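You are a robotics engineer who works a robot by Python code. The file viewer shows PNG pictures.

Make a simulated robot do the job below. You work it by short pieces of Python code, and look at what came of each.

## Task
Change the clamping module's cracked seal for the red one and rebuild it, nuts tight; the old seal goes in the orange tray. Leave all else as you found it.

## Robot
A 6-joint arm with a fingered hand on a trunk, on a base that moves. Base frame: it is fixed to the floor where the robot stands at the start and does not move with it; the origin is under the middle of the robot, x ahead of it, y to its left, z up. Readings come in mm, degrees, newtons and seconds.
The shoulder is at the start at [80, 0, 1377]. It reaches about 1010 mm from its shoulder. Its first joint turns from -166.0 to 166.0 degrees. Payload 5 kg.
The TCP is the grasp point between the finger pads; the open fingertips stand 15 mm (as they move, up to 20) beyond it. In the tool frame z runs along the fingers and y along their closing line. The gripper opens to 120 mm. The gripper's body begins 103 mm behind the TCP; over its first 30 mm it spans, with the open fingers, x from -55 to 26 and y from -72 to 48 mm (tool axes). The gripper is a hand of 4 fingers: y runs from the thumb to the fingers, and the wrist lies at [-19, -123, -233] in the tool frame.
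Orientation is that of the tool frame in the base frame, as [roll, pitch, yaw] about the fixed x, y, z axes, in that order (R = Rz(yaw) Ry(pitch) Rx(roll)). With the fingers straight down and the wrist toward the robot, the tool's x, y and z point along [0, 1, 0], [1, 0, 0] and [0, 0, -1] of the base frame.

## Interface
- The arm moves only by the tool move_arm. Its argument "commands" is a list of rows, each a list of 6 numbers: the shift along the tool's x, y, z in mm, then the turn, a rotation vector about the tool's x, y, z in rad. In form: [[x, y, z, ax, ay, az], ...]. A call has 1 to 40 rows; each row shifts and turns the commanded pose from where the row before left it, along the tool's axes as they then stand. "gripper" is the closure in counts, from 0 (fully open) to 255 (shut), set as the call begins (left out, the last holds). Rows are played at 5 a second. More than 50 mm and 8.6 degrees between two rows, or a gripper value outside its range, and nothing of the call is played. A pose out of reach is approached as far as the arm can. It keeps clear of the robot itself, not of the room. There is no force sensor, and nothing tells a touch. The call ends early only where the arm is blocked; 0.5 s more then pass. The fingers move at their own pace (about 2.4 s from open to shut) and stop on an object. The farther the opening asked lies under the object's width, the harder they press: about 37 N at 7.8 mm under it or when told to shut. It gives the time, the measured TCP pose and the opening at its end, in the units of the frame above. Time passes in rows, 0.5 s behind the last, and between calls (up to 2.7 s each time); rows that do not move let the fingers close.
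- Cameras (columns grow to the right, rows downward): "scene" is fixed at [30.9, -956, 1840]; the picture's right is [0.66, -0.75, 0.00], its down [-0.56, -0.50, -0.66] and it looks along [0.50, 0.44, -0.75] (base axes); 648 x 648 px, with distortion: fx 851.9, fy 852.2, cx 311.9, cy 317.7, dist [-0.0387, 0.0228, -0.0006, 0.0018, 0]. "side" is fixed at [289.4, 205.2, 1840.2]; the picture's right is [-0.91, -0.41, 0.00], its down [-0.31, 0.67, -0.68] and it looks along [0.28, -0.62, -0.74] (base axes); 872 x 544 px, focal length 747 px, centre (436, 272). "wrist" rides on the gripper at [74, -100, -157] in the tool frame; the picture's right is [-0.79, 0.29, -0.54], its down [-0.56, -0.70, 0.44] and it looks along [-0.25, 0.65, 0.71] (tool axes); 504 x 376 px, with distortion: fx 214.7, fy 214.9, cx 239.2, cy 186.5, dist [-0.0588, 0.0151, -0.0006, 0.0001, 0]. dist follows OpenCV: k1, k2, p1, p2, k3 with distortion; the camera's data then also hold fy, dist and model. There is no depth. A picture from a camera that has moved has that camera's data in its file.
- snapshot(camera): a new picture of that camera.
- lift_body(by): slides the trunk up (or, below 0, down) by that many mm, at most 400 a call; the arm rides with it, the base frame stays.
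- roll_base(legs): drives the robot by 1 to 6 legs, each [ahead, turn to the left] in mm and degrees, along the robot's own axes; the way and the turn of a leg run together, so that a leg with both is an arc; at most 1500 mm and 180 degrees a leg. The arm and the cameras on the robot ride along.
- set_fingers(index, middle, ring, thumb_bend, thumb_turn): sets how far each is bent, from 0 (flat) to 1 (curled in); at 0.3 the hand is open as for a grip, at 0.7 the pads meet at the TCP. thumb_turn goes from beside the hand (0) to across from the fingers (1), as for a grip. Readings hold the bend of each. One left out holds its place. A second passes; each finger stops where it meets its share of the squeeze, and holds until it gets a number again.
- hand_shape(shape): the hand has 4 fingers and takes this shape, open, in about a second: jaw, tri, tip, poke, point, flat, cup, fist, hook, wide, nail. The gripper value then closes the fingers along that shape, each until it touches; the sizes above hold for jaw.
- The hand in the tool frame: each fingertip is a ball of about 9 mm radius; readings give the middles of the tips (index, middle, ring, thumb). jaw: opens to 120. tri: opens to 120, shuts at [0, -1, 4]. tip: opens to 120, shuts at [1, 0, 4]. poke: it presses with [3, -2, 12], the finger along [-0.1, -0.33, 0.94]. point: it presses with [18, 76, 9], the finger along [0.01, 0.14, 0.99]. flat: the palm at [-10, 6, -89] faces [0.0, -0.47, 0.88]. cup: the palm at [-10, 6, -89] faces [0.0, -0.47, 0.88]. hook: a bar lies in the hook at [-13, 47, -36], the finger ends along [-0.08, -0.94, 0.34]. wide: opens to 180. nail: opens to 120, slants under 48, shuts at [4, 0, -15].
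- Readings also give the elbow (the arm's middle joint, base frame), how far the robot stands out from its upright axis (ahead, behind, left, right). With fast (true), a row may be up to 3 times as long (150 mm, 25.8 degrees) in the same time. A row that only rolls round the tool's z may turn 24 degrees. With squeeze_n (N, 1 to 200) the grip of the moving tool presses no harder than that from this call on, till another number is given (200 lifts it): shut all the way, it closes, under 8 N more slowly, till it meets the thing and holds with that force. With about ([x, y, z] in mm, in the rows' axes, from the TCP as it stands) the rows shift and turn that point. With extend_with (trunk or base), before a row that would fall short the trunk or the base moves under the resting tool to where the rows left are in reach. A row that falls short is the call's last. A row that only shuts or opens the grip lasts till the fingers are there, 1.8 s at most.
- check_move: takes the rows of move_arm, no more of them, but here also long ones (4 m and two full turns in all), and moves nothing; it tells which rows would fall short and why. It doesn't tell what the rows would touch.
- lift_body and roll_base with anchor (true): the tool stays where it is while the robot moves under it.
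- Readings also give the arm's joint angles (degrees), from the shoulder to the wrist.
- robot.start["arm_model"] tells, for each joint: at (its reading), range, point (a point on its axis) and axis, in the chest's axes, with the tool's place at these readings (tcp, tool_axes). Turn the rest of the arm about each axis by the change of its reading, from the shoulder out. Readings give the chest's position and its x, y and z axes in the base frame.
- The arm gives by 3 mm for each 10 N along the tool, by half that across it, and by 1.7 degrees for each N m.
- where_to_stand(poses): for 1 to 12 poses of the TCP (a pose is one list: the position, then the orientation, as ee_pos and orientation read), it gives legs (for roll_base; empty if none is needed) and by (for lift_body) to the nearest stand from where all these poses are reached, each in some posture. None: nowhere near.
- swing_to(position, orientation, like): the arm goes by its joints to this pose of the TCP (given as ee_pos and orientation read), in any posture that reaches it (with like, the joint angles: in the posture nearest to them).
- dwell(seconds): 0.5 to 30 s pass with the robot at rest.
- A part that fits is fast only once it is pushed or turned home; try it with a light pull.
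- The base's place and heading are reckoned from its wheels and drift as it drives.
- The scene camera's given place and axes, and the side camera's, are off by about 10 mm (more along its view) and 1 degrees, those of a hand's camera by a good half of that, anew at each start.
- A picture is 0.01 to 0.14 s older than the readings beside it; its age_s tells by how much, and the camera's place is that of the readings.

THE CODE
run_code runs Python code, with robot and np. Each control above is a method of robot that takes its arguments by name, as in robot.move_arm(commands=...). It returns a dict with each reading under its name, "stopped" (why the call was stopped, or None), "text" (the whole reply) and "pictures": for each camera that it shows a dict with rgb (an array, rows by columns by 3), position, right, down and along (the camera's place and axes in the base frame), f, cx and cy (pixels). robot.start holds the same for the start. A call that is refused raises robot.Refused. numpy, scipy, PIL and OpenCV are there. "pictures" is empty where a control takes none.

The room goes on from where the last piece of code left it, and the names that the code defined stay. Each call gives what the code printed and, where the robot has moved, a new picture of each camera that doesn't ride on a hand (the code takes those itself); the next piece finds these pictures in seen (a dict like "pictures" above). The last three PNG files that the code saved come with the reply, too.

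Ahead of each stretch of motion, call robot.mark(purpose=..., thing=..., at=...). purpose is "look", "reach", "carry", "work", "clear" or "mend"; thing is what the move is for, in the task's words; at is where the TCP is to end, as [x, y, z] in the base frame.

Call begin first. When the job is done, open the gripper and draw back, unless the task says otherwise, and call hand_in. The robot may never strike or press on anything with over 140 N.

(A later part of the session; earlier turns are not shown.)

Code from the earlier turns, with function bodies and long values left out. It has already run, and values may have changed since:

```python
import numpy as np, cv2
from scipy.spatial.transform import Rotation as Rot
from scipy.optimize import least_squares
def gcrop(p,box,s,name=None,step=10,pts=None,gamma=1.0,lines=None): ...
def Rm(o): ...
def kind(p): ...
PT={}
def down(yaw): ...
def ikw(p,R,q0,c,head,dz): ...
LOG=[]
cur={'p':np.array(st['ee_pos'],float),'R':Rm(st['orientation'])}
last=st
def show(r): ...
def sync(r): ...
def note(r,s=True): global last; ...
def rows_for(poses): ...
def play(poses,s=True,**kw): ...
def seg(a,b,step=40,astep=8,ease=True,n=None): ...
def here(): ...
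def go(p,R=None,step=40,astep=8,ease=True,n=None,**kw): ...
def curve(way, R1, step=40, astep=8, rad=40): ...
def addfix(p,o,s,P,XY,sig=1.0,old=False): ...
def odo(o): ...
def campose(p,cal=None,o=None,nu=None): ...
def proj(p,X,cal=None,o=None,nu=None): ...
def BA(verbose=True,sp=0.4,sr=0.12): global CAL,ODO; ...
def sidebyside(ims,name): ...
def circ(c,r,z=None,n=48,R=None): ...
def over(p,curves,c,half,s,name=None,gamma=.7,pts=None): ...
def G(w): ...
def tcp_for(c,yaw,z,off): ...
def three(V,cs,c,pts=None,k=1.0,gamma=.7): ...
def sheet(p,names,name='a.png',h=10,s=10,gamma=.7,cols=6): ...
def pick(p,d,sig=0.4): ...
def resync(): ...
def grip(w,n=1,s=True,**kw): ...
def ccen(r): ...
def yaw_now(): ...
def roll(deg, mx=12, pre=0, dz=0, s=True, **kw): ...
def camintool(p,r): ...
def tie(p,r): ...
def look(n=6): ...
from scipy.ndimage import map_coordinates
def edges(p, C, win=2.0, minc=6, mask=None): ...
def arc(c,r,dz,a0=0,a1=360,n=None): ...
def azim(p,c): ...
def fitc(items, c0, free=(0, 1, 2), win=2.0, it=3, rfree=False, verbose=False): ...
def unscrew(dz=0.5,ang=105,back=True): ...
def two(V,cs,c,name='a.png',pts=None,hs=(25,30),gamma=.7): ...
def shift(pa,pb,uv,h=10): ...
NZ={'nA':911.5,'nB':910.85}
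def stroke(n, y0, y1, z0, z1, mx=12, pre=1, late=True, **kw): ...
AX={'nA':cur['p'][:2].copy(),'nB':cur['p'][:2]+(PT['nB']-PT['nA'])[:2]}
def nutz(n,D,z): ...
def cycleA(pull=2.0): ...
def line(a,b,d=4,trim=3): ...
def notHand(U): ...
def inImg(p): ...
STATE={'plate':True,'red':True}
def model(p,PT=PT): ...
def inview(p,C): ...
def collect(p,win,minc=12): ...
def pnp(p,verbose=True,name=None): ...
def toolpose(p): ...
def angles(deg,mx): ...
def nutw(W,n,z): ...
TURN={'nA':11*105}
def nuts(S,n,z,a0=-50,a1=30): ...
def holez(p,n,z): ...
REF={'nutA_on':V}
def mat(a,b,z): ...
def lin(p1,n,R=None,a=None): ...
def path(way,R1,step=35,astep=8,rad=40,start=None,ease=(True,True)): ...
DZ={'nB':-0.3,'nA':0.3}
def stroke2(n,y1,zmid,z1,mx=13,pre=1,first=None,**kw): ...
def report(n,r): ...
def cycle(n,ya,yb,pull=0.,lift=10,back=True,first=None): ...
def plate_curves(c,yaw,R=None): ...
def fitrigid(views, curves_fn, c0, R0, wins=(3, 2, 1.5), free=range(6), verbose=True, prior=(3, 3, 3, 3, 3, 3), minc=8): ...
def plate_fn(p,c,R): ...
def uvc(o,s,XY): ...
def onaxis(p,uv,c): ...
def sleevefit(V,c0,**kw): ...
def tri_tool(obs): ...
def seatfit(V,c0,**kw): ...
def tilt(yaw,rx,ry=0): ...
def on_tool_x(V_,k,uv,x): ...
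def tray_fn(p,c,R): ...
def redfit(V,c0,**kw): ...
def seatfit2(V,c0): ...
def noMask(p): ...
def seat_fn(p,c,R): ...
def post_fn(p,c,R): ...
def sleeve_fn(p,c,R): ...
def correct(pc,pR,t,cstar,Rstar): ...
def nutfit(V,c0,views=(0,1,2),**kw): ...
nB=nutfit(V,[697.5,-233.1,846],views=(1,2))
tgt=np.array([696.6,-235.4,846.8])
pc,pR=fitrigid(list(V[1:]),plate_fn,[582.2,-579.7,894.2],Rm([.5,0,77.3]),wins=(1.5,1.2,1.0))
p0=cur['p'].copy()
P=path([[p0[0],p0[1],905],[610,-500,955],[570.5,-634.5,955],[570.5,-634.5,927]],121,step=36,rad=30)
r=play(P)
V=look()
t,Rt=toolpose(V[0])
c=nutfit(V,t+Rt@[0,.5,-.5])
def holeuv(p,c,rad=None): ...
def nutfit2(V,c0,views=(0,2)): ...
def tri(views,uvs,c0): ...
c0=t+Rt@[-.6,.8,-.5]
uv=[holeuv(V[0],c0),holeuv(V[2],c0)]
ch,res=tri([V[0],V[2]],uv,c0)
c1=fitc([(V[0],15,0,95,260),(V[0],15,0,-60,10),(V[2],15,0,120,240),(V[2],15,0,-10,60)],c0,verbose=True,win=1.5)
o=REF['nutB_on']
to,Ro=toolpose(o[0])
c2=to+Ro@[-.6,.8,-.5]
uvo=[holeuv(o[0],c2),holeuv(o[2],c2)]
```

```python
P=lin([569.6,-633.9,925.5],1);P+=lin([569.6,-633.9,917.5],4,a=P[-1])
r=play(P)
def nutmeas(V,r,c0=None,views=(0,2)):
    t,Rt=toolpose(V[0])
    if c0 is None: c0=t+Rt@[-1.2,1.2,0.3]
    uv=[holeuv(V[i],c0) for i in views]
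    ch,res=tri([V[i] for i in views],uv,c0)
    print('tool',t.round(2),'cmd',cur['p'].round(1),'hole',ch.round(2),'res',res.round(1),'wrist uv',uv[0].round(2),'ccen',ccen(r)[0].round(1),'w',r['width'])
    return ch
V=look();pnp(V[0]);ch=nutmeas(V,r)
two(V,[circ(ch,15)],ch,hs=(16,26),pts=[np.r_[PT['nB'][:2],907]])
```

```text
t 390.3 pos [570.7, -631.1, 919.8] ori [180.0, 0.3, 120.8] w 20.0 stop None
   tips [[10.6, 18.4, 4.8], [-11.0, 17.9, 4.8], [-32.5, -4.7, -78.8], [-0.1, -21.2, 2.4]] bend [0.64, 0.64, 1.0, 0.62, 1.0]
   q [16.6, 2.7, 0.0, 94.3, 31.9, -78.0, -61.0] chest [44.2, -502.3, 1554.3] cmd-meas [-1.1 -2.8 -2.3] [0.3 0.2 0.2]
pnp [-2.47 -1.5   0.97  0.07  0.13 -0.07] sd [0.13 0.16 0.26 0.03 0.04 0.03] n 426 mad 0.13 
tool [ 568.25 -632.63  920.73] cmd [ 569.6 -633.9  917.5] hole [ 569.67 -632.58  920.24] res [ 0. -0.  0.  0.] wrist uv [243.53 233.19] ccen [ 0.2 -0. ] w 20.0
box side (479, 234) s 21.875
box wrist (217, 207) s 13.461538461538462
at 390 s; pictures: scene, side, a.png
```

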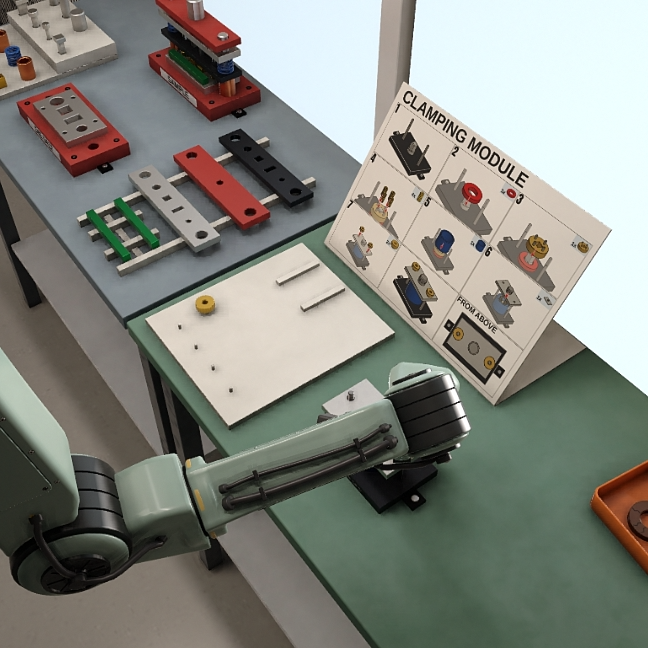

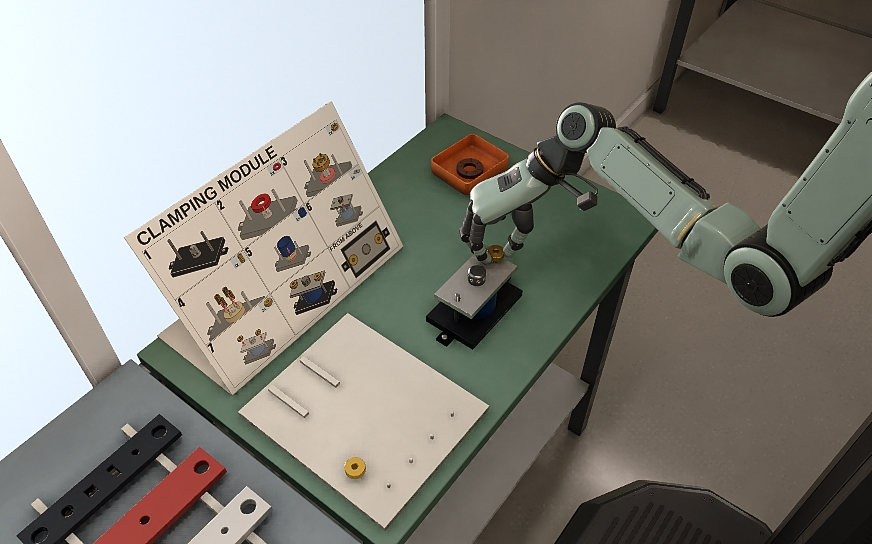

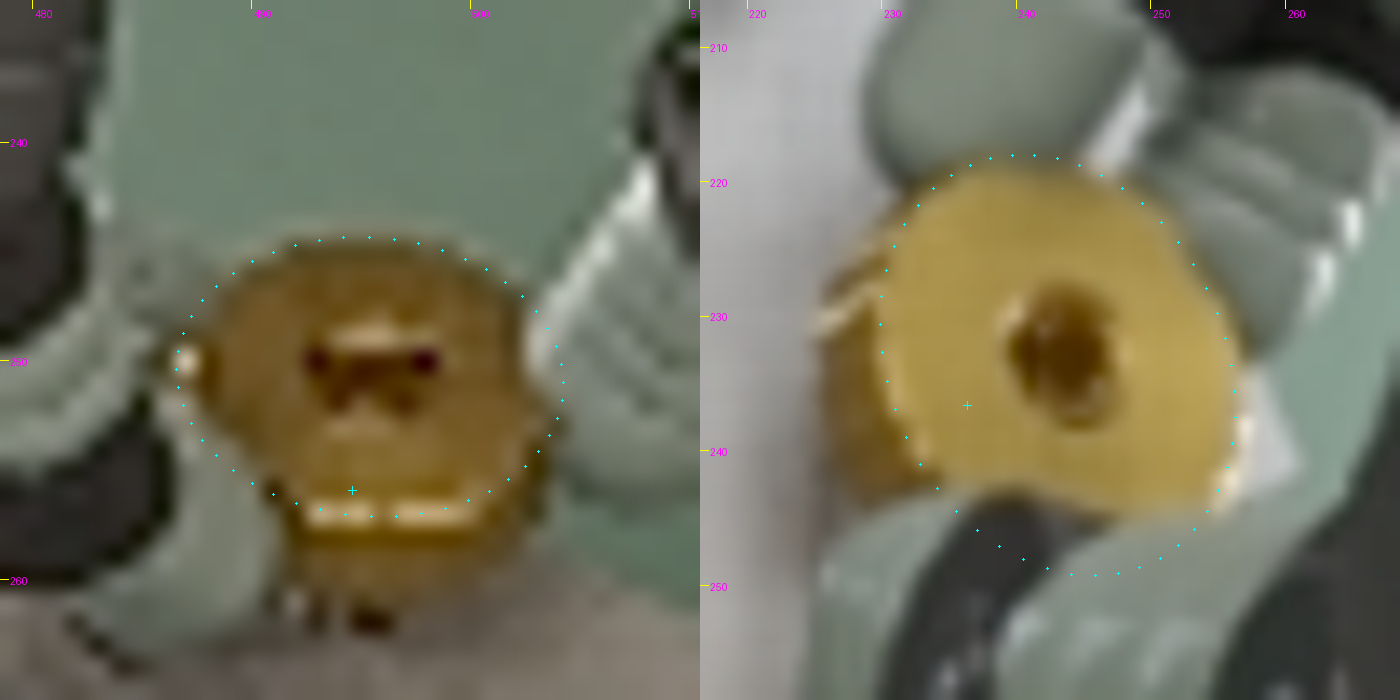

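```python
r=play(lin([570.1,-633.9,913.0],3))
V=look();pnp(V[0]);ch=nutmeas(V,r)
print(holez(V[2],'nB',915.5),nutz('nB',V[2],915.5))
two(V,[circ(ch,15)],ch,hs=(16,26),pts=[np.r_[PT['nB'][:2],907]])
for l in LOG:
    pass
print(len(LOG))
for l in LOG[:70]:
    print(round(l['time'],1) if 'time' in l else list(l)[:12],np.round(l['ee_pos'],1),np.round(l['orientation'],1),l['width'])
```

```text
the tool's z of"] [ 595.6 -526.8  918.7] [-179.9    0.2 -160.1] 17.3
['stopped', 'text', 't', 'ee_pos', 'orientation', 'width', 'shape', 'bend', 'fingertips', 'joint angles', 'elbow', "joints allow a turn about the tool's z of"] [ 593.4 -524.3  917.6] [179.8   0.3  31.7] 37.5
['stopped', 'text', 't', 'ee_pos', 'orientation', 'width', 'shape', 'bend', 'fingertips', 'joint angles', 'elbow', "joints allow a turn about the tool's z of"] [ 593.4 -526.3  918.9] [-179.8   -0.1 -159.7] 21.4
['stopped', 'text', 't', 'ee_pos', 'orientation', 'width', 'shape', 'bend', 'fingertips', 'joint angles', 'elbow', "joints allow a turn about the tool's z of"] [ 592.1 -526.1  918.2] [179.8  -0.1  32. ] 38.3
['stopped', 'text', 't', 'ee_pos', 'orientation', 'width', 'shape', 'bend', 'fingertips', 'joint angles', 'elbow', "joints allow a turn about the tool's z of"] [ 595.  -526.1  920.8] [-179.9    0.6 -160. ] 17.4
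['stopped', 'text', 't', 'ee_pos', 'orientation', 'width', 'shape', 'bend', 'fingertips', 'joint angles', 'elbow', "joints allow a turn about the tool's z of"] [ 592.2 -526.8  915.8] [179.7   0.3  44.8] 36.4
['stopped', 'text', 't', 'ee_pos', 'orientation', 'width', 'shape', 'bend', 'fingertips', 'joint angles', 'elbow', "joints allow a turn about the tool's z of"] [ 593.1 -525.3  922.7] [179.9   0.4  89.8] 19.5
['stopped', 'text', 't', 'ee_pos', 'orientation', 'width', 'shape', 'bend', 'fingertips', 'joint angles', 'elbow', "joints allow a turn about the tool's z of"] [ 610.6 -215.1  850.7] [-179.9    0.    89.8] 19.5
['stopped', 'text', 't', 'ee_pos', 'orientation', 'width', 'shape', 'bend', 'fingertips', 'joint angles', 'elbow', "joints allow a turn about the tool's z of"] [ 610.7 -214.6  847.4] [-179.9    0.    89.8] 19.5
['stopped', 'text', 't', 'ee_pos', 'orientation', 'width', 'shape', 'bend', 'fingertips', 'joint angles', 'elbow', "joints allow a turn about the tool's z of"] [ 610.5 -215.1  847.1] [-180.     0.    89.8] 41.4
['stopped', 'text', 't', 'ee_pos', 'orientation', 'width', 'shape', 'bend', 'fingertips', 'joint angles', 'elbow', 'trunk travel left (down, up)'] [ 610.8 -213.2  875.4] [-179.9    0.    89.8] 37.9
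['stopped', 'text', 't', 'ee_pos', 'orientation', 'width', 'shape', 'bend', 'fingertips', 'joint angles', 'elbow', "joints allow a turn about the tool's z of"] [ 569.2 -630.6  914.2] [179.8  -0.3 -44.2] 35.3
['stopped', 'text', 't', 'ee_pos', 'orientation', 'width', 'shape', 'bend', 'fingertips', 'joint angles', 'elbow', "joints allow a turn about the tool's z of"] [ 568.6 -631.9  914.2] [179.8   0.2 121.3] 17.1
['stopped', 'text', 't', 'ee_pos', 'orientation', 'width', 'shape', 'bend', 'fingertips', 'joint angles', 'elbow', "joints allow a turn about the tool's z of"] [ 571.  -630.6  912.5] [-180.    -0.2  -44. ] 37.5
['stopped', 'text', 't', 'ee_pos', 'orientation', 'width', 'shape', 'bend', 'fingertips', 'joint angles', 'elbow', "joints allow a turn about the tool's z of"] [ 571.2 -630.6  912.8] [179.8   0.1 121. ] 18.3
['stopped', 'text', 't', 'ee_pos', 'orientation', 'width', 'shape', 'bend', 'fingertips', 'joint angles', 'elbow', "joints allow a turn about the tool's z of"] [ 570.2 -630.   914. ] [179.9   0.  -44.2] 36.5
['stopped', 'text', 't', 'ee_pos', 'orientation', 'width', 'shape', 'bend', 'fingertips', 'joint angles', 'elbow', "joints allow a turn about the tool's z of"] [ 571.6 -631.7  912.8] [179.5   0.3 120.7] 15.5
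['stopped', 'text', 't', 'ee_pos', 'orientation', 'width', 'shape', 'bend', 'fingertips', 'joint angles', 'elbow', "joints allow a turn about the tool's z of"] [ 568.5 -630.7  914.1] [179.5  -0.2 -44.3] 37.5
['stopped', 'text', 't', 'ee_pos', 'orientation', 'width', 'shape', 'bend', 'fingertips', 'joint angles', 'elbow', "joints allow a turn about the tool's z of"] [ 571.  -632.2  913.8] [179.6   0.6 121. ] 21.4
['stopped', 'text', 't', 'ee_pos', 'orientation', 'width', 'shape', 'bend', 'fingertips', 'joint angles', 'elbow', "joints allow a turn about the tool's z of"] [ 569.1 -631.3  914.1] [179.5  -0.3 -44.4] 34.2
['stopped', 'text', 't', 'ee_pos', 'orientation', 'width', 'shape', 'bend', 'fingertips', 'joint angles', 'elbow', "joints allow a turn about the tool's z of"] [ 569.2 -632.7  914.8] [179.8   0.2 120.9] 15.9
['stopped', 'text', 't', 'ee_pos', 'orientation', 'width', 'shape', 'bend', 'fingertips', 'joint angles', 'elbow', "joints allow a turn about the tool's z of"] [ 569.1 -631.   915.6] [179.8  -0.3 -44.3] 36.0
['stopped', 'text', 't', 'ee_pos', 'orientation', 'width', 'shape', 'bend', 'fingertips', 'joint angles', 'elbow', "joints allow a turn about the tool's z of"] [ 569.6 -631.5  916. ] [179.9   0.5 120.8] 17.1
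['stopped', 'text', 't', 'ee_pos', 'orientation', 'width', 'shape', 'bend', 'fingertips', 'joint angles', 'elbow', "joints allow a turn about the tool's z of"] [ 569.4 -630.6  916. ] [179.7  -0.3 -44.2] 37.5
['stopped', 'text', 't', 'ee_pos', 'orientation', 'width', 'shape', 'bend', 'fingertips', 'joint angles', 'elbow', "joints allow a turn about the tool's z of"] [ 570.2 -631.3  915.5] [179.5   0.5 120.8] 18.4
['stopped', 'text', 't', 'ee_pos', 'orientation', 'width', 'shape', 'bend', 'fingertips', 'joint angles', 'elbow', "joints allow a turn about the tool's z of"] [ 568.3 -632.1  915. ] [179.8  -0.2 -44.3] 38.3
['stopped', 'text', 't', 'ee_pos', 'orientation', 'width', 'shape', 'bend', 'fingertips', 'joint angles', 'elbow', "joints allow a turn about the tool's z of"] [ 569.5 -632.9  917.1] [179.8   0.5 120.6] 22.3
['stopped', 'text', 't', 'ee_pos', 'orientation', 'width', 'shape', 'bend', 'fingertips', 'joint angles', 'elbow', "joints allow a turn about the tool's z of"] [ 570.8 -631.7  916.8] [179.7  -0.3 -44.4] 36.4
['stopped', 'text', 't', 'ee_pos', 'orientation', 'width', 'shape', 'bend', 'fingertips', 'joint angles', 'elbow', "joints allow a turn about the tool's z of"] [ 570.7 -630.9  922.7] [-179.9    0.3   89.9] 18.7
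['stopped', 'text', 't', 'ee_pos', 'orientation', 'width', 'shape', 'bend', 'fingertips', 'joint angles', 'elbow', "joints allow a turn about the tool's z of"] [ 693.7 -232.3  847.7] [180.    0.2  89.8] 18.8
['stopped', 'text', 't', 'ee_pos', 'orientation', 'width', 'shape', 'bend', 'fingertips', 'joint angles', 'elbow', "joints allow a turn about the tool's z of"] [ 693.4 -232.1  847.6] [180.    0.2  89.8] 37.7
['stopped', 'text', 't', 'ee_pos', 'orientation', 'width', 'shape', 'bend', 'fingertips', 'joint angles', 'elbow', "joints allow a turn about the tool's z of"] [ 582.4 -577.8  911.8] [-179.8    0.3   77.5] 38.1
['stopped', 'text', 't', 'ee_pos', 'orientation', 'width', 'shape', 'bend', 'fingertips', 'joint angles', 'elbow', "joints allow a turn about the tool's z of"] [ 581.5 -579.2  912.1] [-179.9    0.3   77.6] 18.7
['stopped', 'text', 't', 'ee_pos', 'orientation', 'width', 'shape', 'bend', 'fingertips', 'joint angles', 'elbow', "joints allow a turn about the tool's z of"] [ 581.  -579.1  948.9] [-179.8    0.3   77.5] 17.9
['stopped', 'text', 't', 'ee_pos', 'orientation', 'width', 'shape', 'bend', 'fingertips', 'joint angles', 'elbow', "joints allow a turn about the tool's z of"] [ 760.5 -306.7  867.2] [180.    0.1  76.5] 17.6
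['stopped', 'text', 't', 'ee_pos', 'orientation', 'width', 'shape', 'bend', 'fingertips', 'joint angles', 'elbow', "joints allow a turn about the tool's z of"] [ 760.1 -305.1  866. ] [179.7   0.   76.6] 17.6
['stopped', 'text', 't', 'ee_pos', 'orientation', 'width', 'shape', 'bend', 'fingertips', 'joint angles', 'elbow', "joints allow a turn about the tool's z of"] [ 759.  -305.2  865.3] [179.6  -0.1  76.6] 43.4
['stopped', 'text', 't', 'ee_pos', 'orientation', 'width', 'shape', 'bend', 'fingertips', 'joint angles', 'elbow', "joints allow a turn about the tool's z of"] [ 581.3 -578.5  877.1] [-180.     0.3   77.1] 86.4
['stopped', 'text', 't', 'ee_pos', 'orientation', 'width', 'shape', 'bend', 'fingertips', 'joint angles', 'elbow', "joints allow a turn about the tool's z of"] [ 582.6 -579.8  878. ] [-180.     0.3   77.1] 67.9
at 391 s; pictures: scene, side, a.png
```

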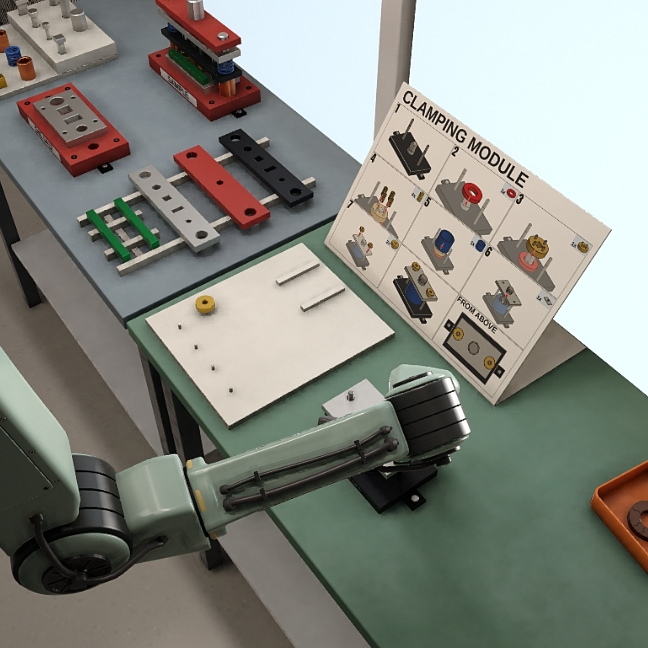

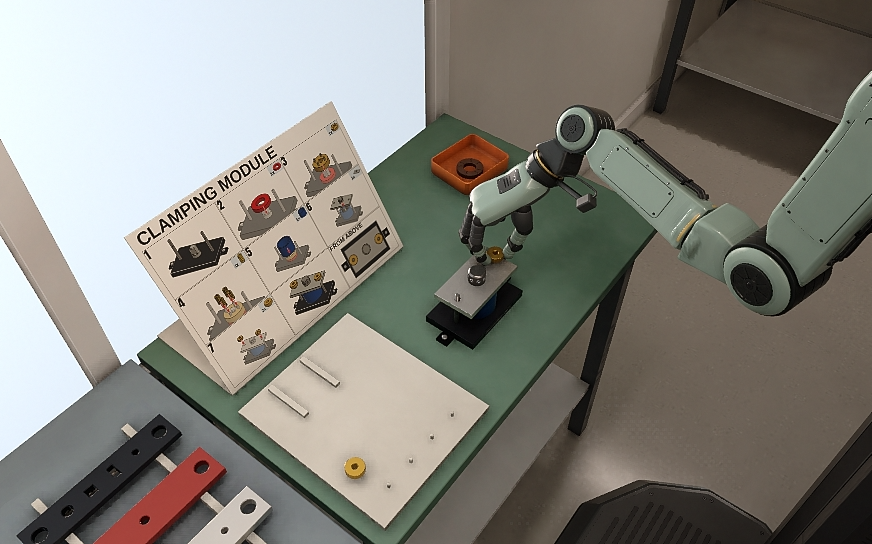

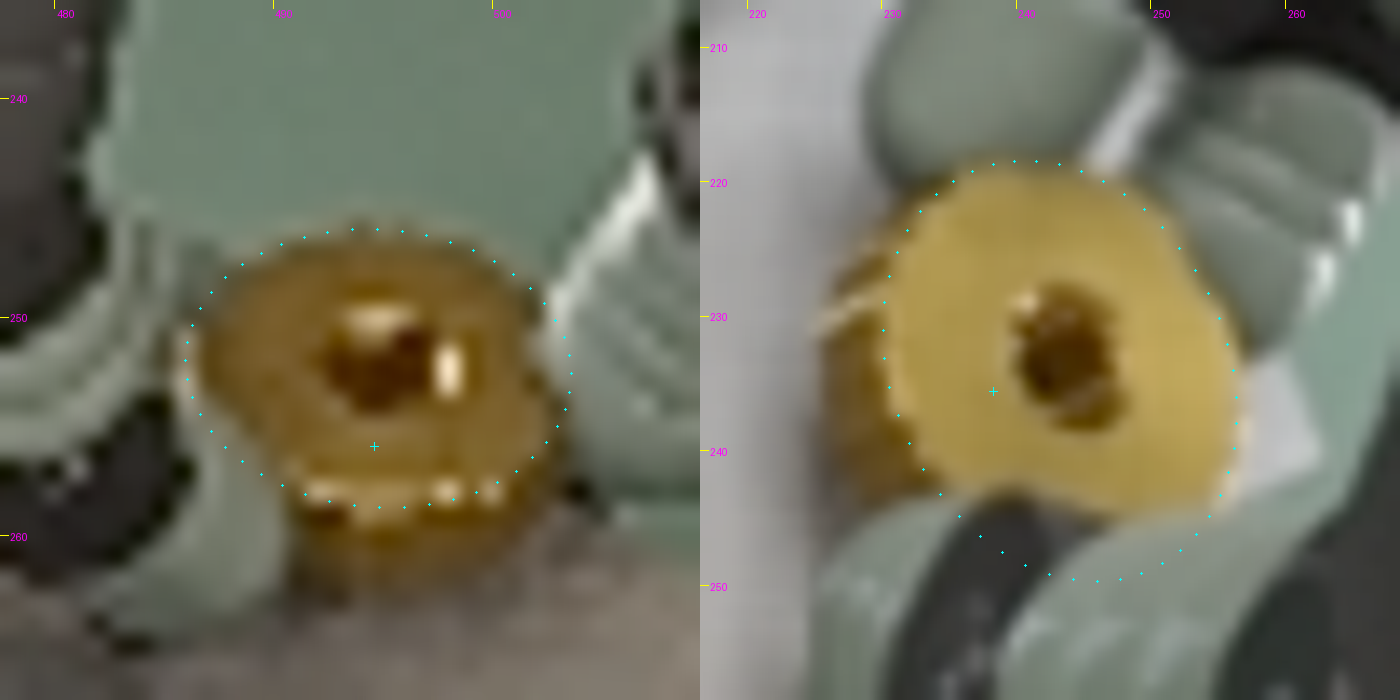

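```python
show(last);ch=nutmeas(V,last)
print(holez(V[2],'nB',915.5),nutz('nB',V[2],915.5))
print(last['text'])
REF['nutB_set']=V
```

```text
t 391.1 pos [569.8, -631.8, 916.1] ori [179.9, 0.3, 120.8] w 19.9 stop None
   tips [[10.9, 17.6, 3.7], [-11.0, 17.9, 4.8], [-32.5, -4.7, -78.8], [-0.1, -21.2, 2.4]] bend [0.64, 0.64, 1.0, 0.62, 1.0]
   q [16.7, 2.9, 0.0, 93.4, 32.2, -77.4, -61.5] chest [44.2, -502.0, 1554.4] cmd-meas [ 0.3 -2.1 -3.1] [0.2 0.2 0.2]
tool [ 569.04 -632.84  916.12] cmd [ 570.1 -633.9  913. ] hole [ 570.76 -633.26  915.13] res [-0.2  0.  -0.1 -0.2] wrist uv [243.86 233.6 ] ccen [-0.3 -0.2] w 19.9
915.364202638363 915.695568762842
t: 391.1
ee_pos: [569.8, -631.8, 916.1]
orientation: [179.9, 0.3, 120.8]
width: 19.9
shape: tri
bend: [0.64, 0.64, 1.0, 0.62, 1.0]
fingertips: [[10.9, 17.6, 3.7], [-11.0, 17.9, 4.8], [-32.5, -4.7, -78.8], [-0.1, -21.2, 2.4]]
joint angles: [16.7, 2.9, 0.0, 93.4, 32.2, -77.4, -61.5]
elbow: [173.5, -548.3, 1146.0]
joints allow a turn about the tool's z of: [170.0, -100.0]
trunk travel left (down, up): [-834.0, 6.0]
robot x, y, heading: [44.8, -503.1, -12.0]
stands out: [610.0, 296.0, 338.0, 338.0]
chest position: [44.2, -502.0, 1554.4]
chest axes: [[0.9779, -0.209, -0.0001], [0.209, 0.9779, -0.0001], [0.0001, 0.0001, 1.0]]
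at 391 s; pictures: none, as the robot has not moved
```

```python
robot.mark(purpose='work',thing='first nut',at=[570.3,-633.8,911])
AX['nB']=np.array([570.3,-633.8]);NZ['nB']=915.4;TURN['nB']=0
r=stroke2('nB',-44,912.6,912.3,pre=0,gripper=G(8),squeeze_n=30);show(r)
TURN['nB']-=165;NZ['nB']-=165/360*1.25
HIST=[]
def rep(n,r,views=(0,2),img='a.png'):
    V=look(6);pnp(V[0],False);t,Rt=toolpose(V[0])
    c0=np.r_[PT[n][:2],NZ[n]]
    zs=[holez(V[2],n,NZ[n]),holez(V[1],n,NZ[n]),nutz(n,V[2],NZ[n])]
    u=holeuv(V[0],c0);a=proj(V[0],c0)[0];d=proj(V[0],c0+[0,0,1])[0]-a;zw=NZ[n]+(u-a)@d/(d@d)
    print(n,'turned',TURN[n],'thread',round(NZ[n],2),'side hole/scene hole/side rim',np.round(zs,2),'wrist',round(zw,2),'tcp',t.round(1),'yaw',round(Rot.from_matrix(Rt).as_euler('xyz',degrees=True)[2],1),'cmd z',cur['p'][2].round(1),'c',ccen(r)[0].round(1),'w',r['width'],r['stopped'])
    HIST.append((n,TURN[n],V))
    if img: sidebyside([over(V[2],[],c0,16,15),over(V[1],[],c0,20,12),gcrop(V[0],(216,206,270,260),9,gamma=.7)],img)
    return V
V=rep('nB',r)
```

```text
t 394.5 pos [570.9, -632.6, 915.4] ori [-180.0, -0.4, -44.0] w 18.4 stop None
   tips [[10.9, 17.6, 3.7], [-11.0, 17.0, 3.2], [-32.5, -4.7, -78.8], [0.9, -21.1, 2.9]] bend [0.64, 0.65, 1.0, 0.62, 1.0]
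   q [-11.0, 20.4, 0.0, 69.7, -29.2, -114.1, 126.7] chest [44.5, -501.7, 1554.3] cmd-meas [-0.6 -1.2 -3.1] [0.3 0.3 0. ]
code34:7: RuntimeWarning: invalid value encountered in scalar divide
  u=u+[(w*X).sum()/w.sum(),(w*Y).sum()/w.sum()]
nB turned -165 thread 914.83 side hole/scene hole/side rim [916.11    nan 914.76] wrist 913.41 tcp [ 570.2 -631.6  915. ] yaw -43.8 cmd z 912.3 c [ 0.4 -0.3] w 18.4 None
box side (478, 236) s 15
box scene (383, 423) s 12
at 395 s; pictures: scene, side, a.png
```

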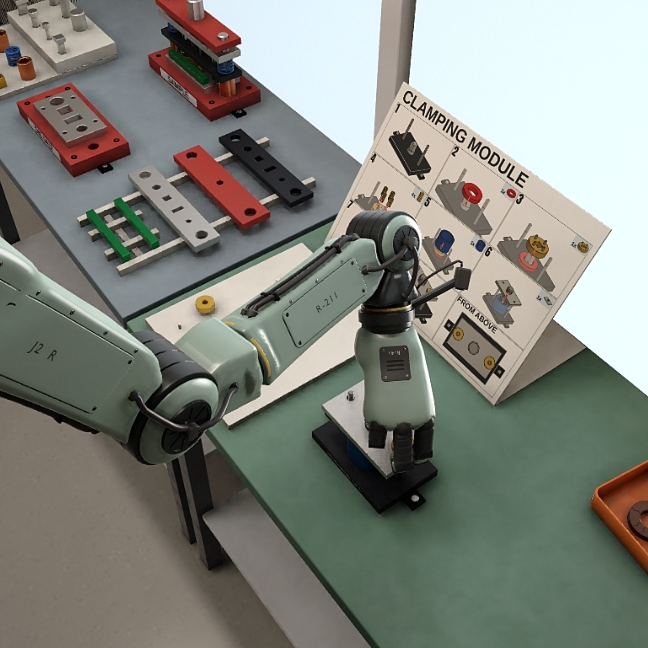

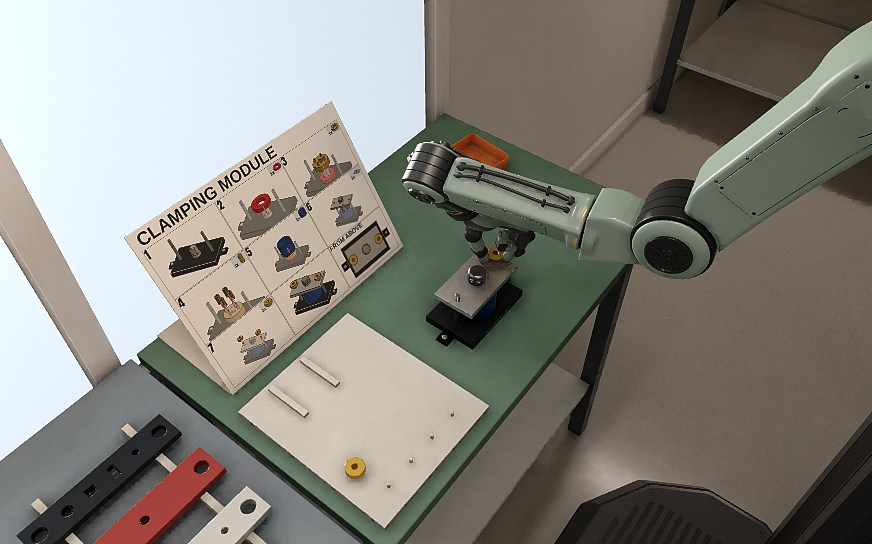

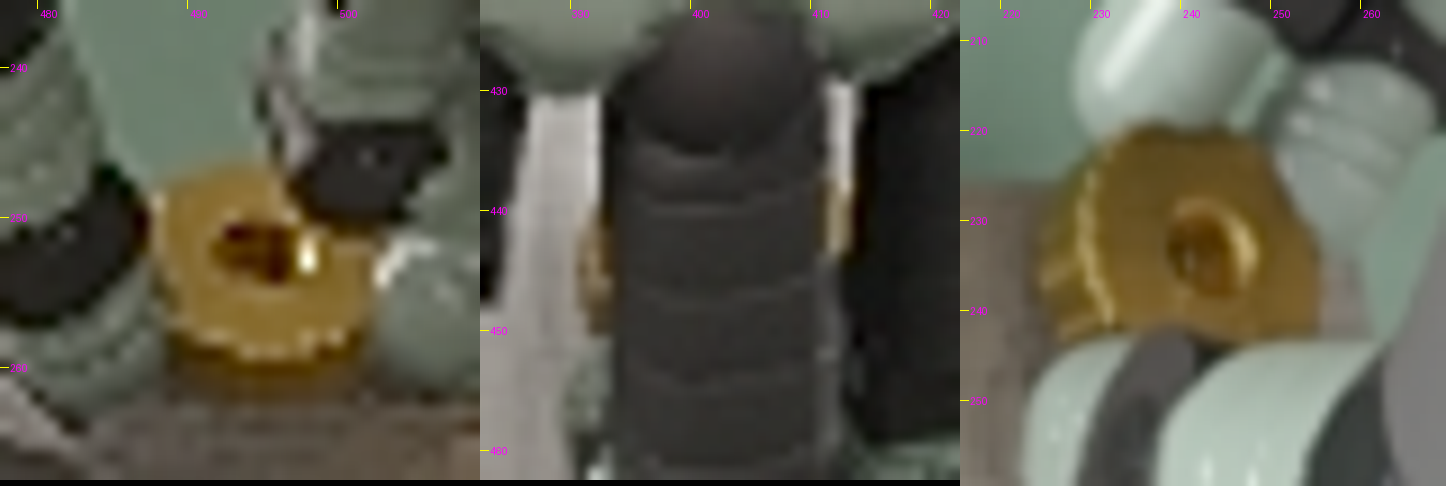

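```python
import warnings;warnings.filterwarnings('ignore')
DZ['nB']=-1.8
YR={'nB':(121,-44),'nA':(200,32)}
def tcycle(n,lift=10,sq=30,ya=None,yb=None,mx=13,meas=True):
    ya=YR[n][0] if ya is None else ya;yb=YR[n][1] if yb is None else yb
    z=NZ[n]+DZ[n]
    r=stroke2(n,ya,z+lift,z,mx=20,gripper=G(35))
    if meas: rep(n,r,img='b.png')
    drop=(ya-yb)/360*1.25;drop=min(drop,max(NZ[n]-910.85,0))
    r=stroke2(n,yb,z-drop/2,z-drop,mx=mx,gripper=G(8),squeeze_n=sq);TURN[n]+=yb-ya;NZ[n]-=drop
    return rep(n,r)
for i in range(2): V=tcycle('nB')
```

```text
nB turned -165 thread 914.83 side hole/scene hole/side rim [914.82 919.44 915.03] wrist 915.5 tcp [ 567.7 -632.   914.8] yaw 120.7 cmd z 913.0 c [-1.7  0.5] w 36.0 None
box side (478, 236) s 15
box scene (383, 423) s 12
nB turned -330 thread 914.25 side hole/scene hole/side rim [916.89    nan 914.87] wrist 913.84 tcp [ 572.7 -633.3  912.8] yaw -43.4 cmd z 912.5 c [-1.7  0.7] w 17.2 None
box side (478, 236) s 15
box scene (383, 423) s 12
nB turned -330 thread 914.25 side hole/scene hole/side rim [914.15 920.17 914.75] wrist 915.1 tcp [ 568.1 -632.3  914.8] yaw 120.9 cmd z 912.5 c [0.5 0.2] w 37.4 None
box side (478, 236) s 15
box scene (383, 423) s 12
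nB turned -495 thread 913.68 side hole/scene hole/side rim [917.91    nan 914.47] wrist 912.92 tcp [ 571.  -631.5  913.5] yaw -43.9 cmd z 911.9 c [-1.   0.4] w 20.2 None
box side (478, 237) s 15
box scene (383, 423) s 12
at 412 s; pictures: scene, side, b.png, a.png
```

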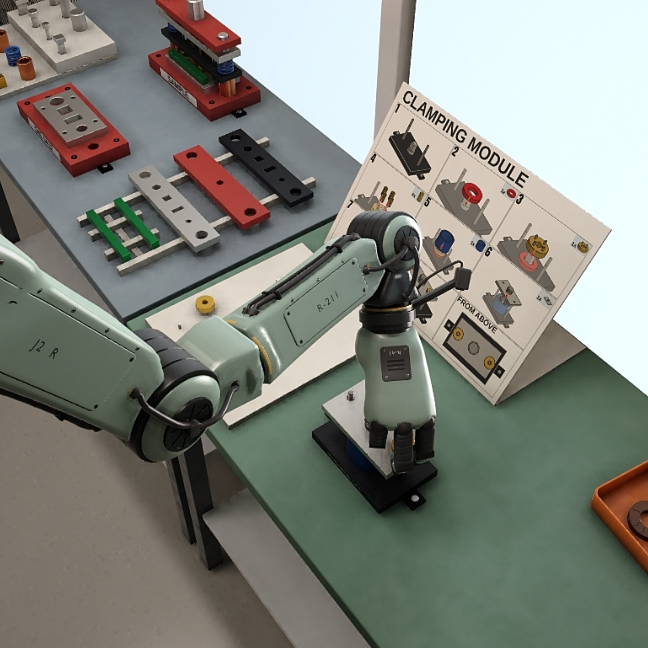

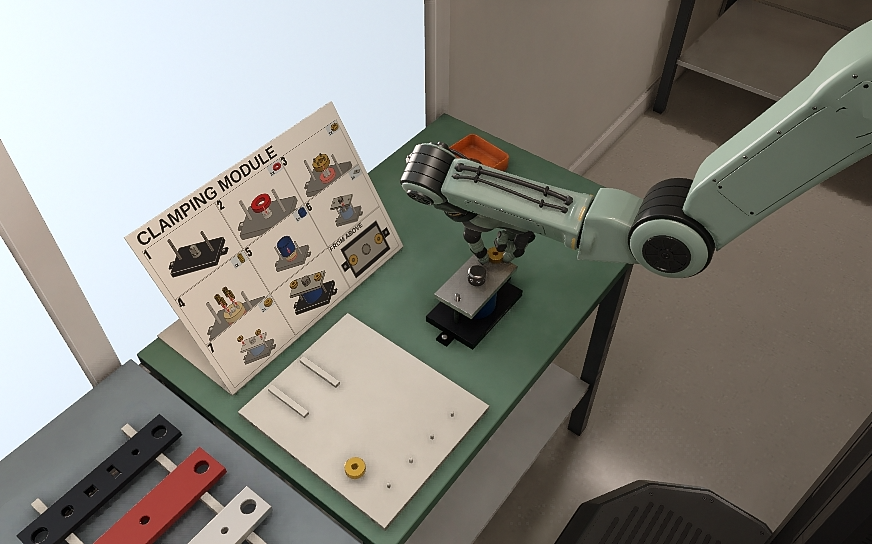

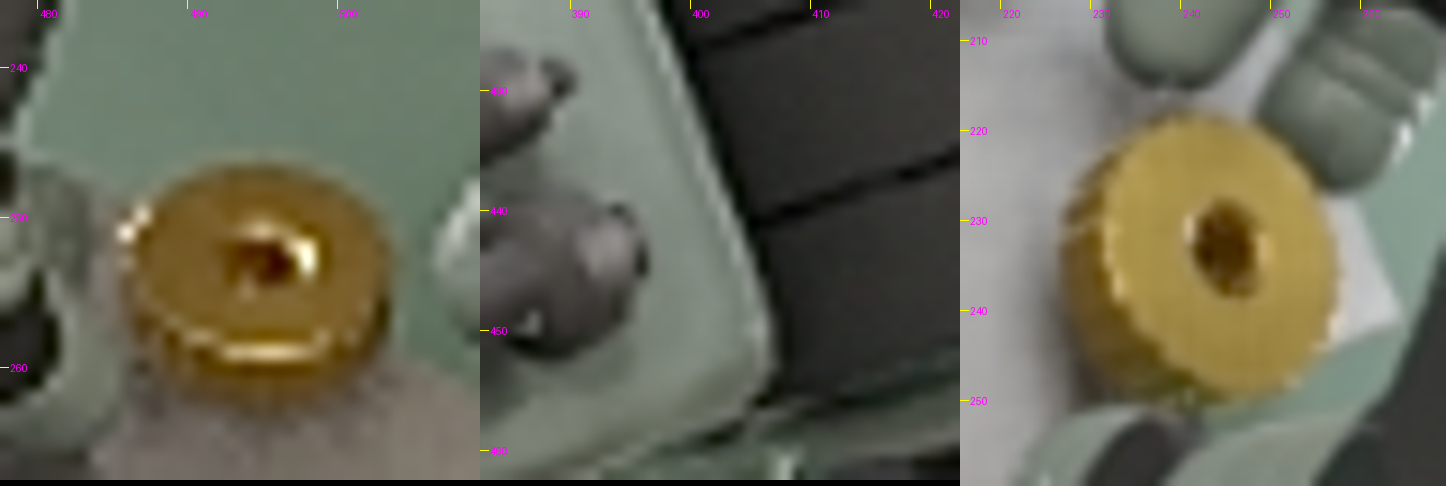

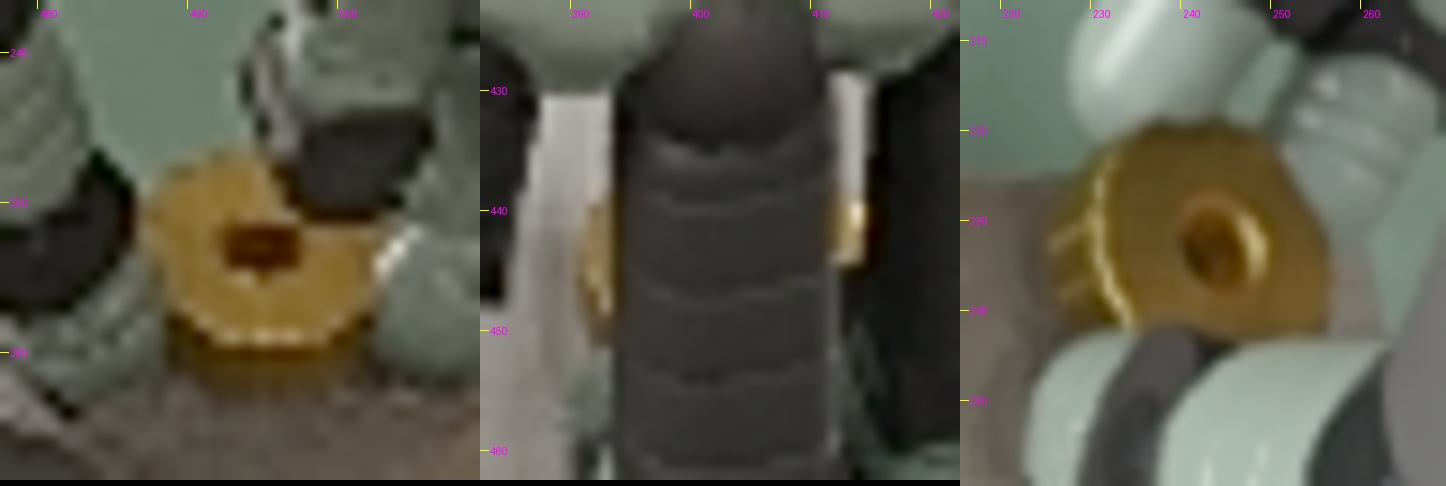

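```python
for i in range(3): V=tcycle('nB')
```

```text
nB turned -495 thread 913.68 side hole/scene hole/side rim [913.61 919.34 914.36] wrist 914.47 tcp [ 568.5 -632.3  912.9] yaw 120.6 cmd z 911.9 c [-1.   0.8] w 39.1 None
box side (478, 237) s 15
box scene (383, 423) s 12
nB turned -660 thread 913.11 side hole/scene hole/side rim [916.38    nan 913.89] wrist 912.21 tcp [ 571.2 -631.5  912.8] yaw -44.0 cmd z 911.3 c [-0.   0.9] w 19.1 None
box side (478, 237) s 15
box scene (383, 423) s 12
nB turned -660 thread 913.11 side hole/scene hole/side rim [913.14 897.99 913.68] wrist 913.84 tcp [ 568.9 -634.   912.6] yaw 121.2 cmd z 911.3 c [0.2 0.8] w 38.8 None
box side (478, 237) s 15
box scene (383, 423) s 12
nB turned -825 thread 912.54 side hole/scene hole/side rim [914.13    nan 912.94] wrist 911.66 tcp [ 569.7 -631.3  911.7] yaw -44.4 cmd z 910.7 c [ 1.2 -0.4] w 18.8 None
box side (478, 237) s 15
box scene (383, 424) s 12
nB turned -825 thread 912.54 side hole/scene hole/side rim [911.83 918.22 912.8 ] wrist 913.18 tcp [ 568.2 -631.8  912.1] yaw 121.1 cmd z 910.7 c [0.6 0.9] w 35.4 None
box side (478, 237) s 15
box scene (383, 424) s 12
nB turned -990 thread 911.96 side hole/scene hole/side rim [911.98    nan 912.16] wrist 911.23 tcp [ 571.7 -632.3  910.7] yaw -43.3 cmd z 910.2 c [0.9 0.9] w 16.6 None
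box side (478, 237) s 15
box scene (383, 424) s 12
at 438 s; pictures: scene, side, b.png, a.png
```

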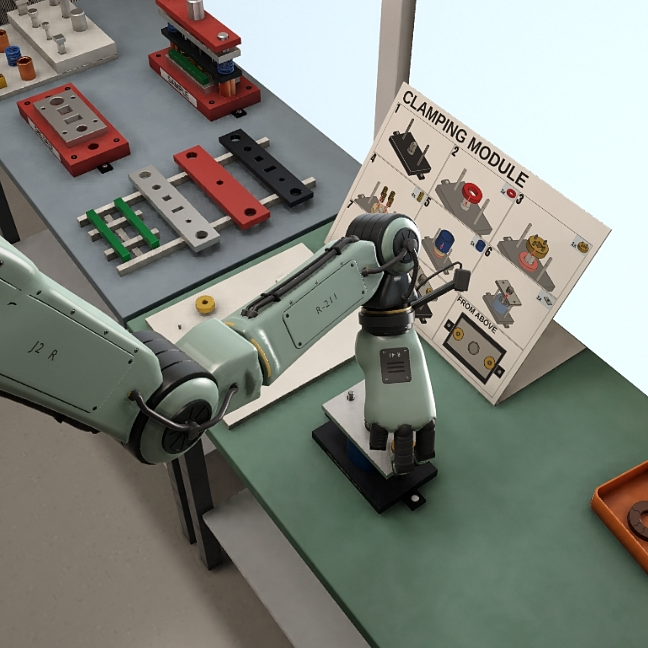

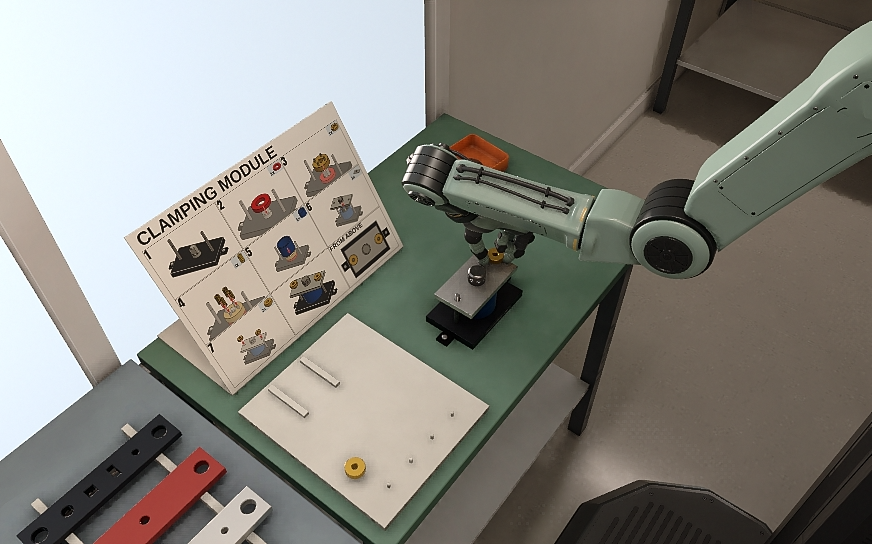

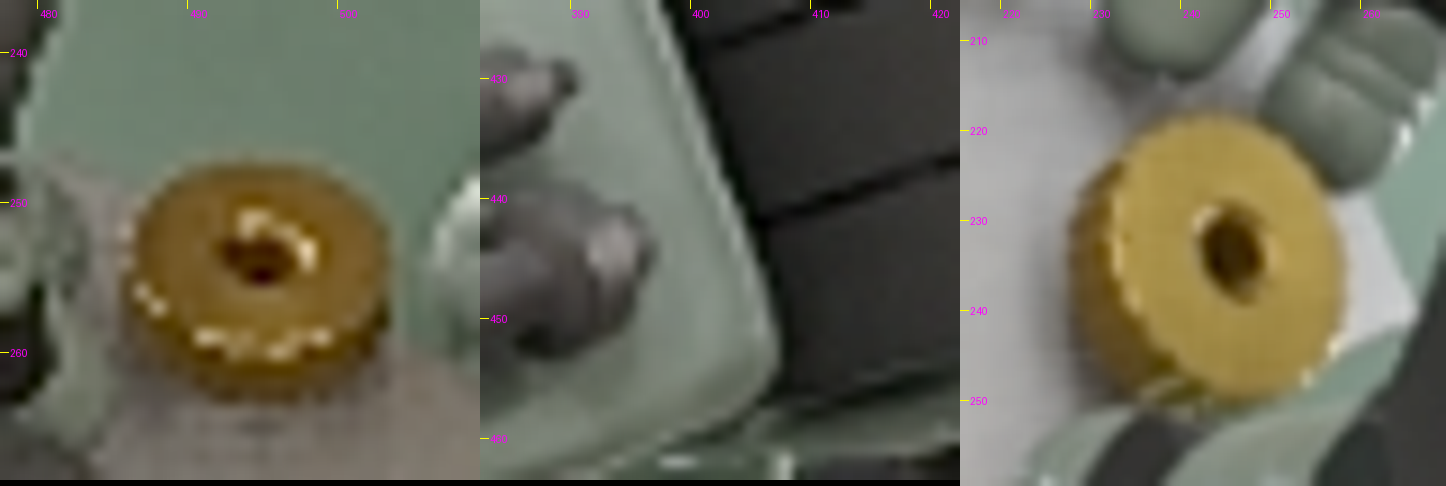

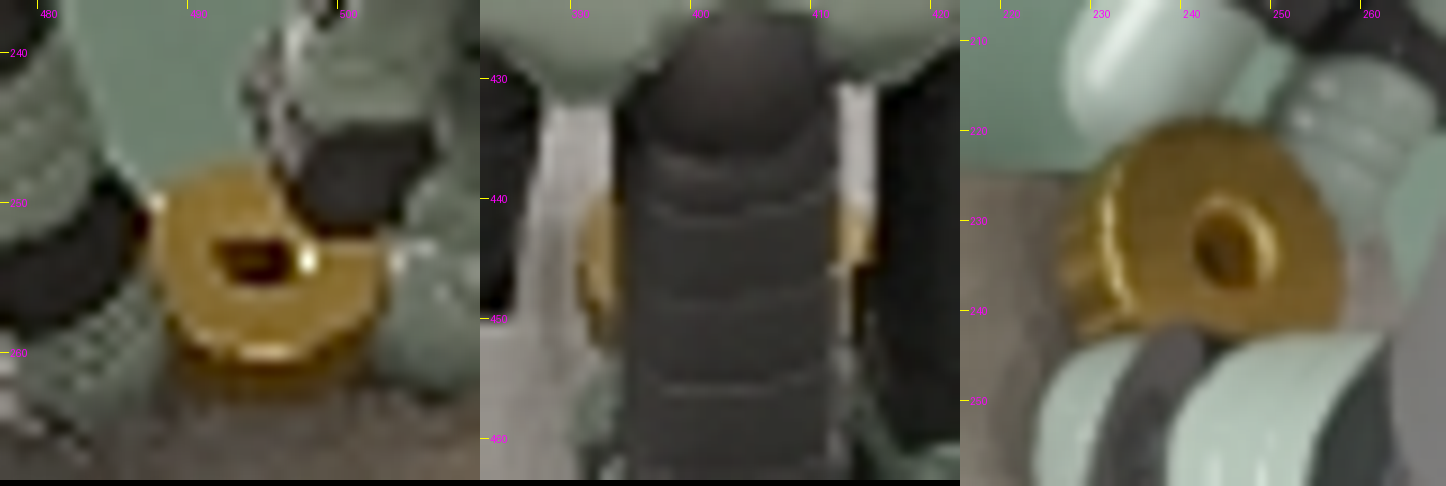

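```python
def platefit(V): return fitrigid(list(V),plate_fn,[581.9,-579.8,894.4],Rm([.7,0,77.8]),wins=(1.5,1.2,1.0))
for i in range(2):
    V=tcycle('nB');show(last);platefit(V)
```

```text
nB turned -990 thread 911.96 side hole/scene hole/side rim [911.62 916.27 912.42] wrist 912.72 tcp [ 568.5 -632.8  912.7] yaw 120.5 cmd z 910.2 c [-0.2  0.6] w 38.4 None
box side (478, 237) s 15
box scene (383, 424) s 12
nB turned -1155 thread 911.39 side hole/scene hole/side rim [912.53    nan 911.98] wrist 910.41 tcp [ 572.  -632.8  910.7] yaw -44.0 cmd z 909.6 c [-1.6  0.1] w 17.4 None
box side (478, 238) s 15
box scene (383, 424) s 12
t 446.9 pos [572.3, -631.7, 911.4] ori [179.7, -0.3, -44.0] w 17.4 stop None
   tips [[11.9, 16.4, 4.5], [-13.6, 17.6, 4.3], [-32.3, -4.6, -77.9], [1.1, -20.9, 2.5]] bend [0.66, 0.64, 1.0, 0.63, 1.0]
   q [-11.0, 20.8, 0.0, 68.4, -29.2, -113.3, 126.9] chest [44.5, -501.3, 1555.4] cmd-meas [-2.  -2.1 -1.8] [0.4 0.  0. ]
rigid [ 581.83 -579.68  894.45] rpy [ 0.16  0.11 77.82] up [0.18 0.07] sd [0.09 0.14 0.15 0.17 0.26 0.14] n {'scene': 83, 'side': 125, 'wrist': 60} mad 0.13
nB turned -1155 thread 911.39 side hole/scene hole/side rim [911.03 918.11 911.99] wrist 912.1 tcp [ 568.4 -632.4  911.5] yaw 121.0 cmd z 909.6 c [-0.5  0.9] w 37.9 None
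box side (478, 238) s 15
box scene (383, 424) s 12
nB turned -1320 thread 910.85 side hole/scene hole/side rim [913.29 920.13 910.94] wrist 909.94 tcp [ 570.  -631.3  911. ] yaw -44.5 cmd z 909.0 c [ 0.9 -0.3] w 16.6 None
box side (478, 238) s 15
box scene (383, 424) s 12
t 455.6 pos [570.0, -630.4, 911.4] ori [179.5, -0.2, -44.3] w 16.6 stop None
   tips [[12.7, 17.2, 4.9], [-11.0, 17.1, 5.0], [-32.9, -6.0, -78.5], [2.3, -21.3, 3.1]] bend [0.65, 0.65, 1.0, 0.62, 1.0]
   q [-11.0, 20.8, 0.0, 68.4, -29.0, -113.7, 127.2] chest [44.4, -501.2, 1554.6] cmd-meas [ 0.3 -3.4 -2.3] [ 0.5 -0.2  0.3]
rigid [ 581.74 -579.62  894.6 ] rpy [ 0.21  0.28 77.64] up [0.26 0.23] sd [0.09 0.15 0.14 0.17 0.25 0.13] n {'scene': 77, 'side': 122, 'wrist': 59} mad 0.12
at 456 s; pictures: scene, side, b.png, a.png
```

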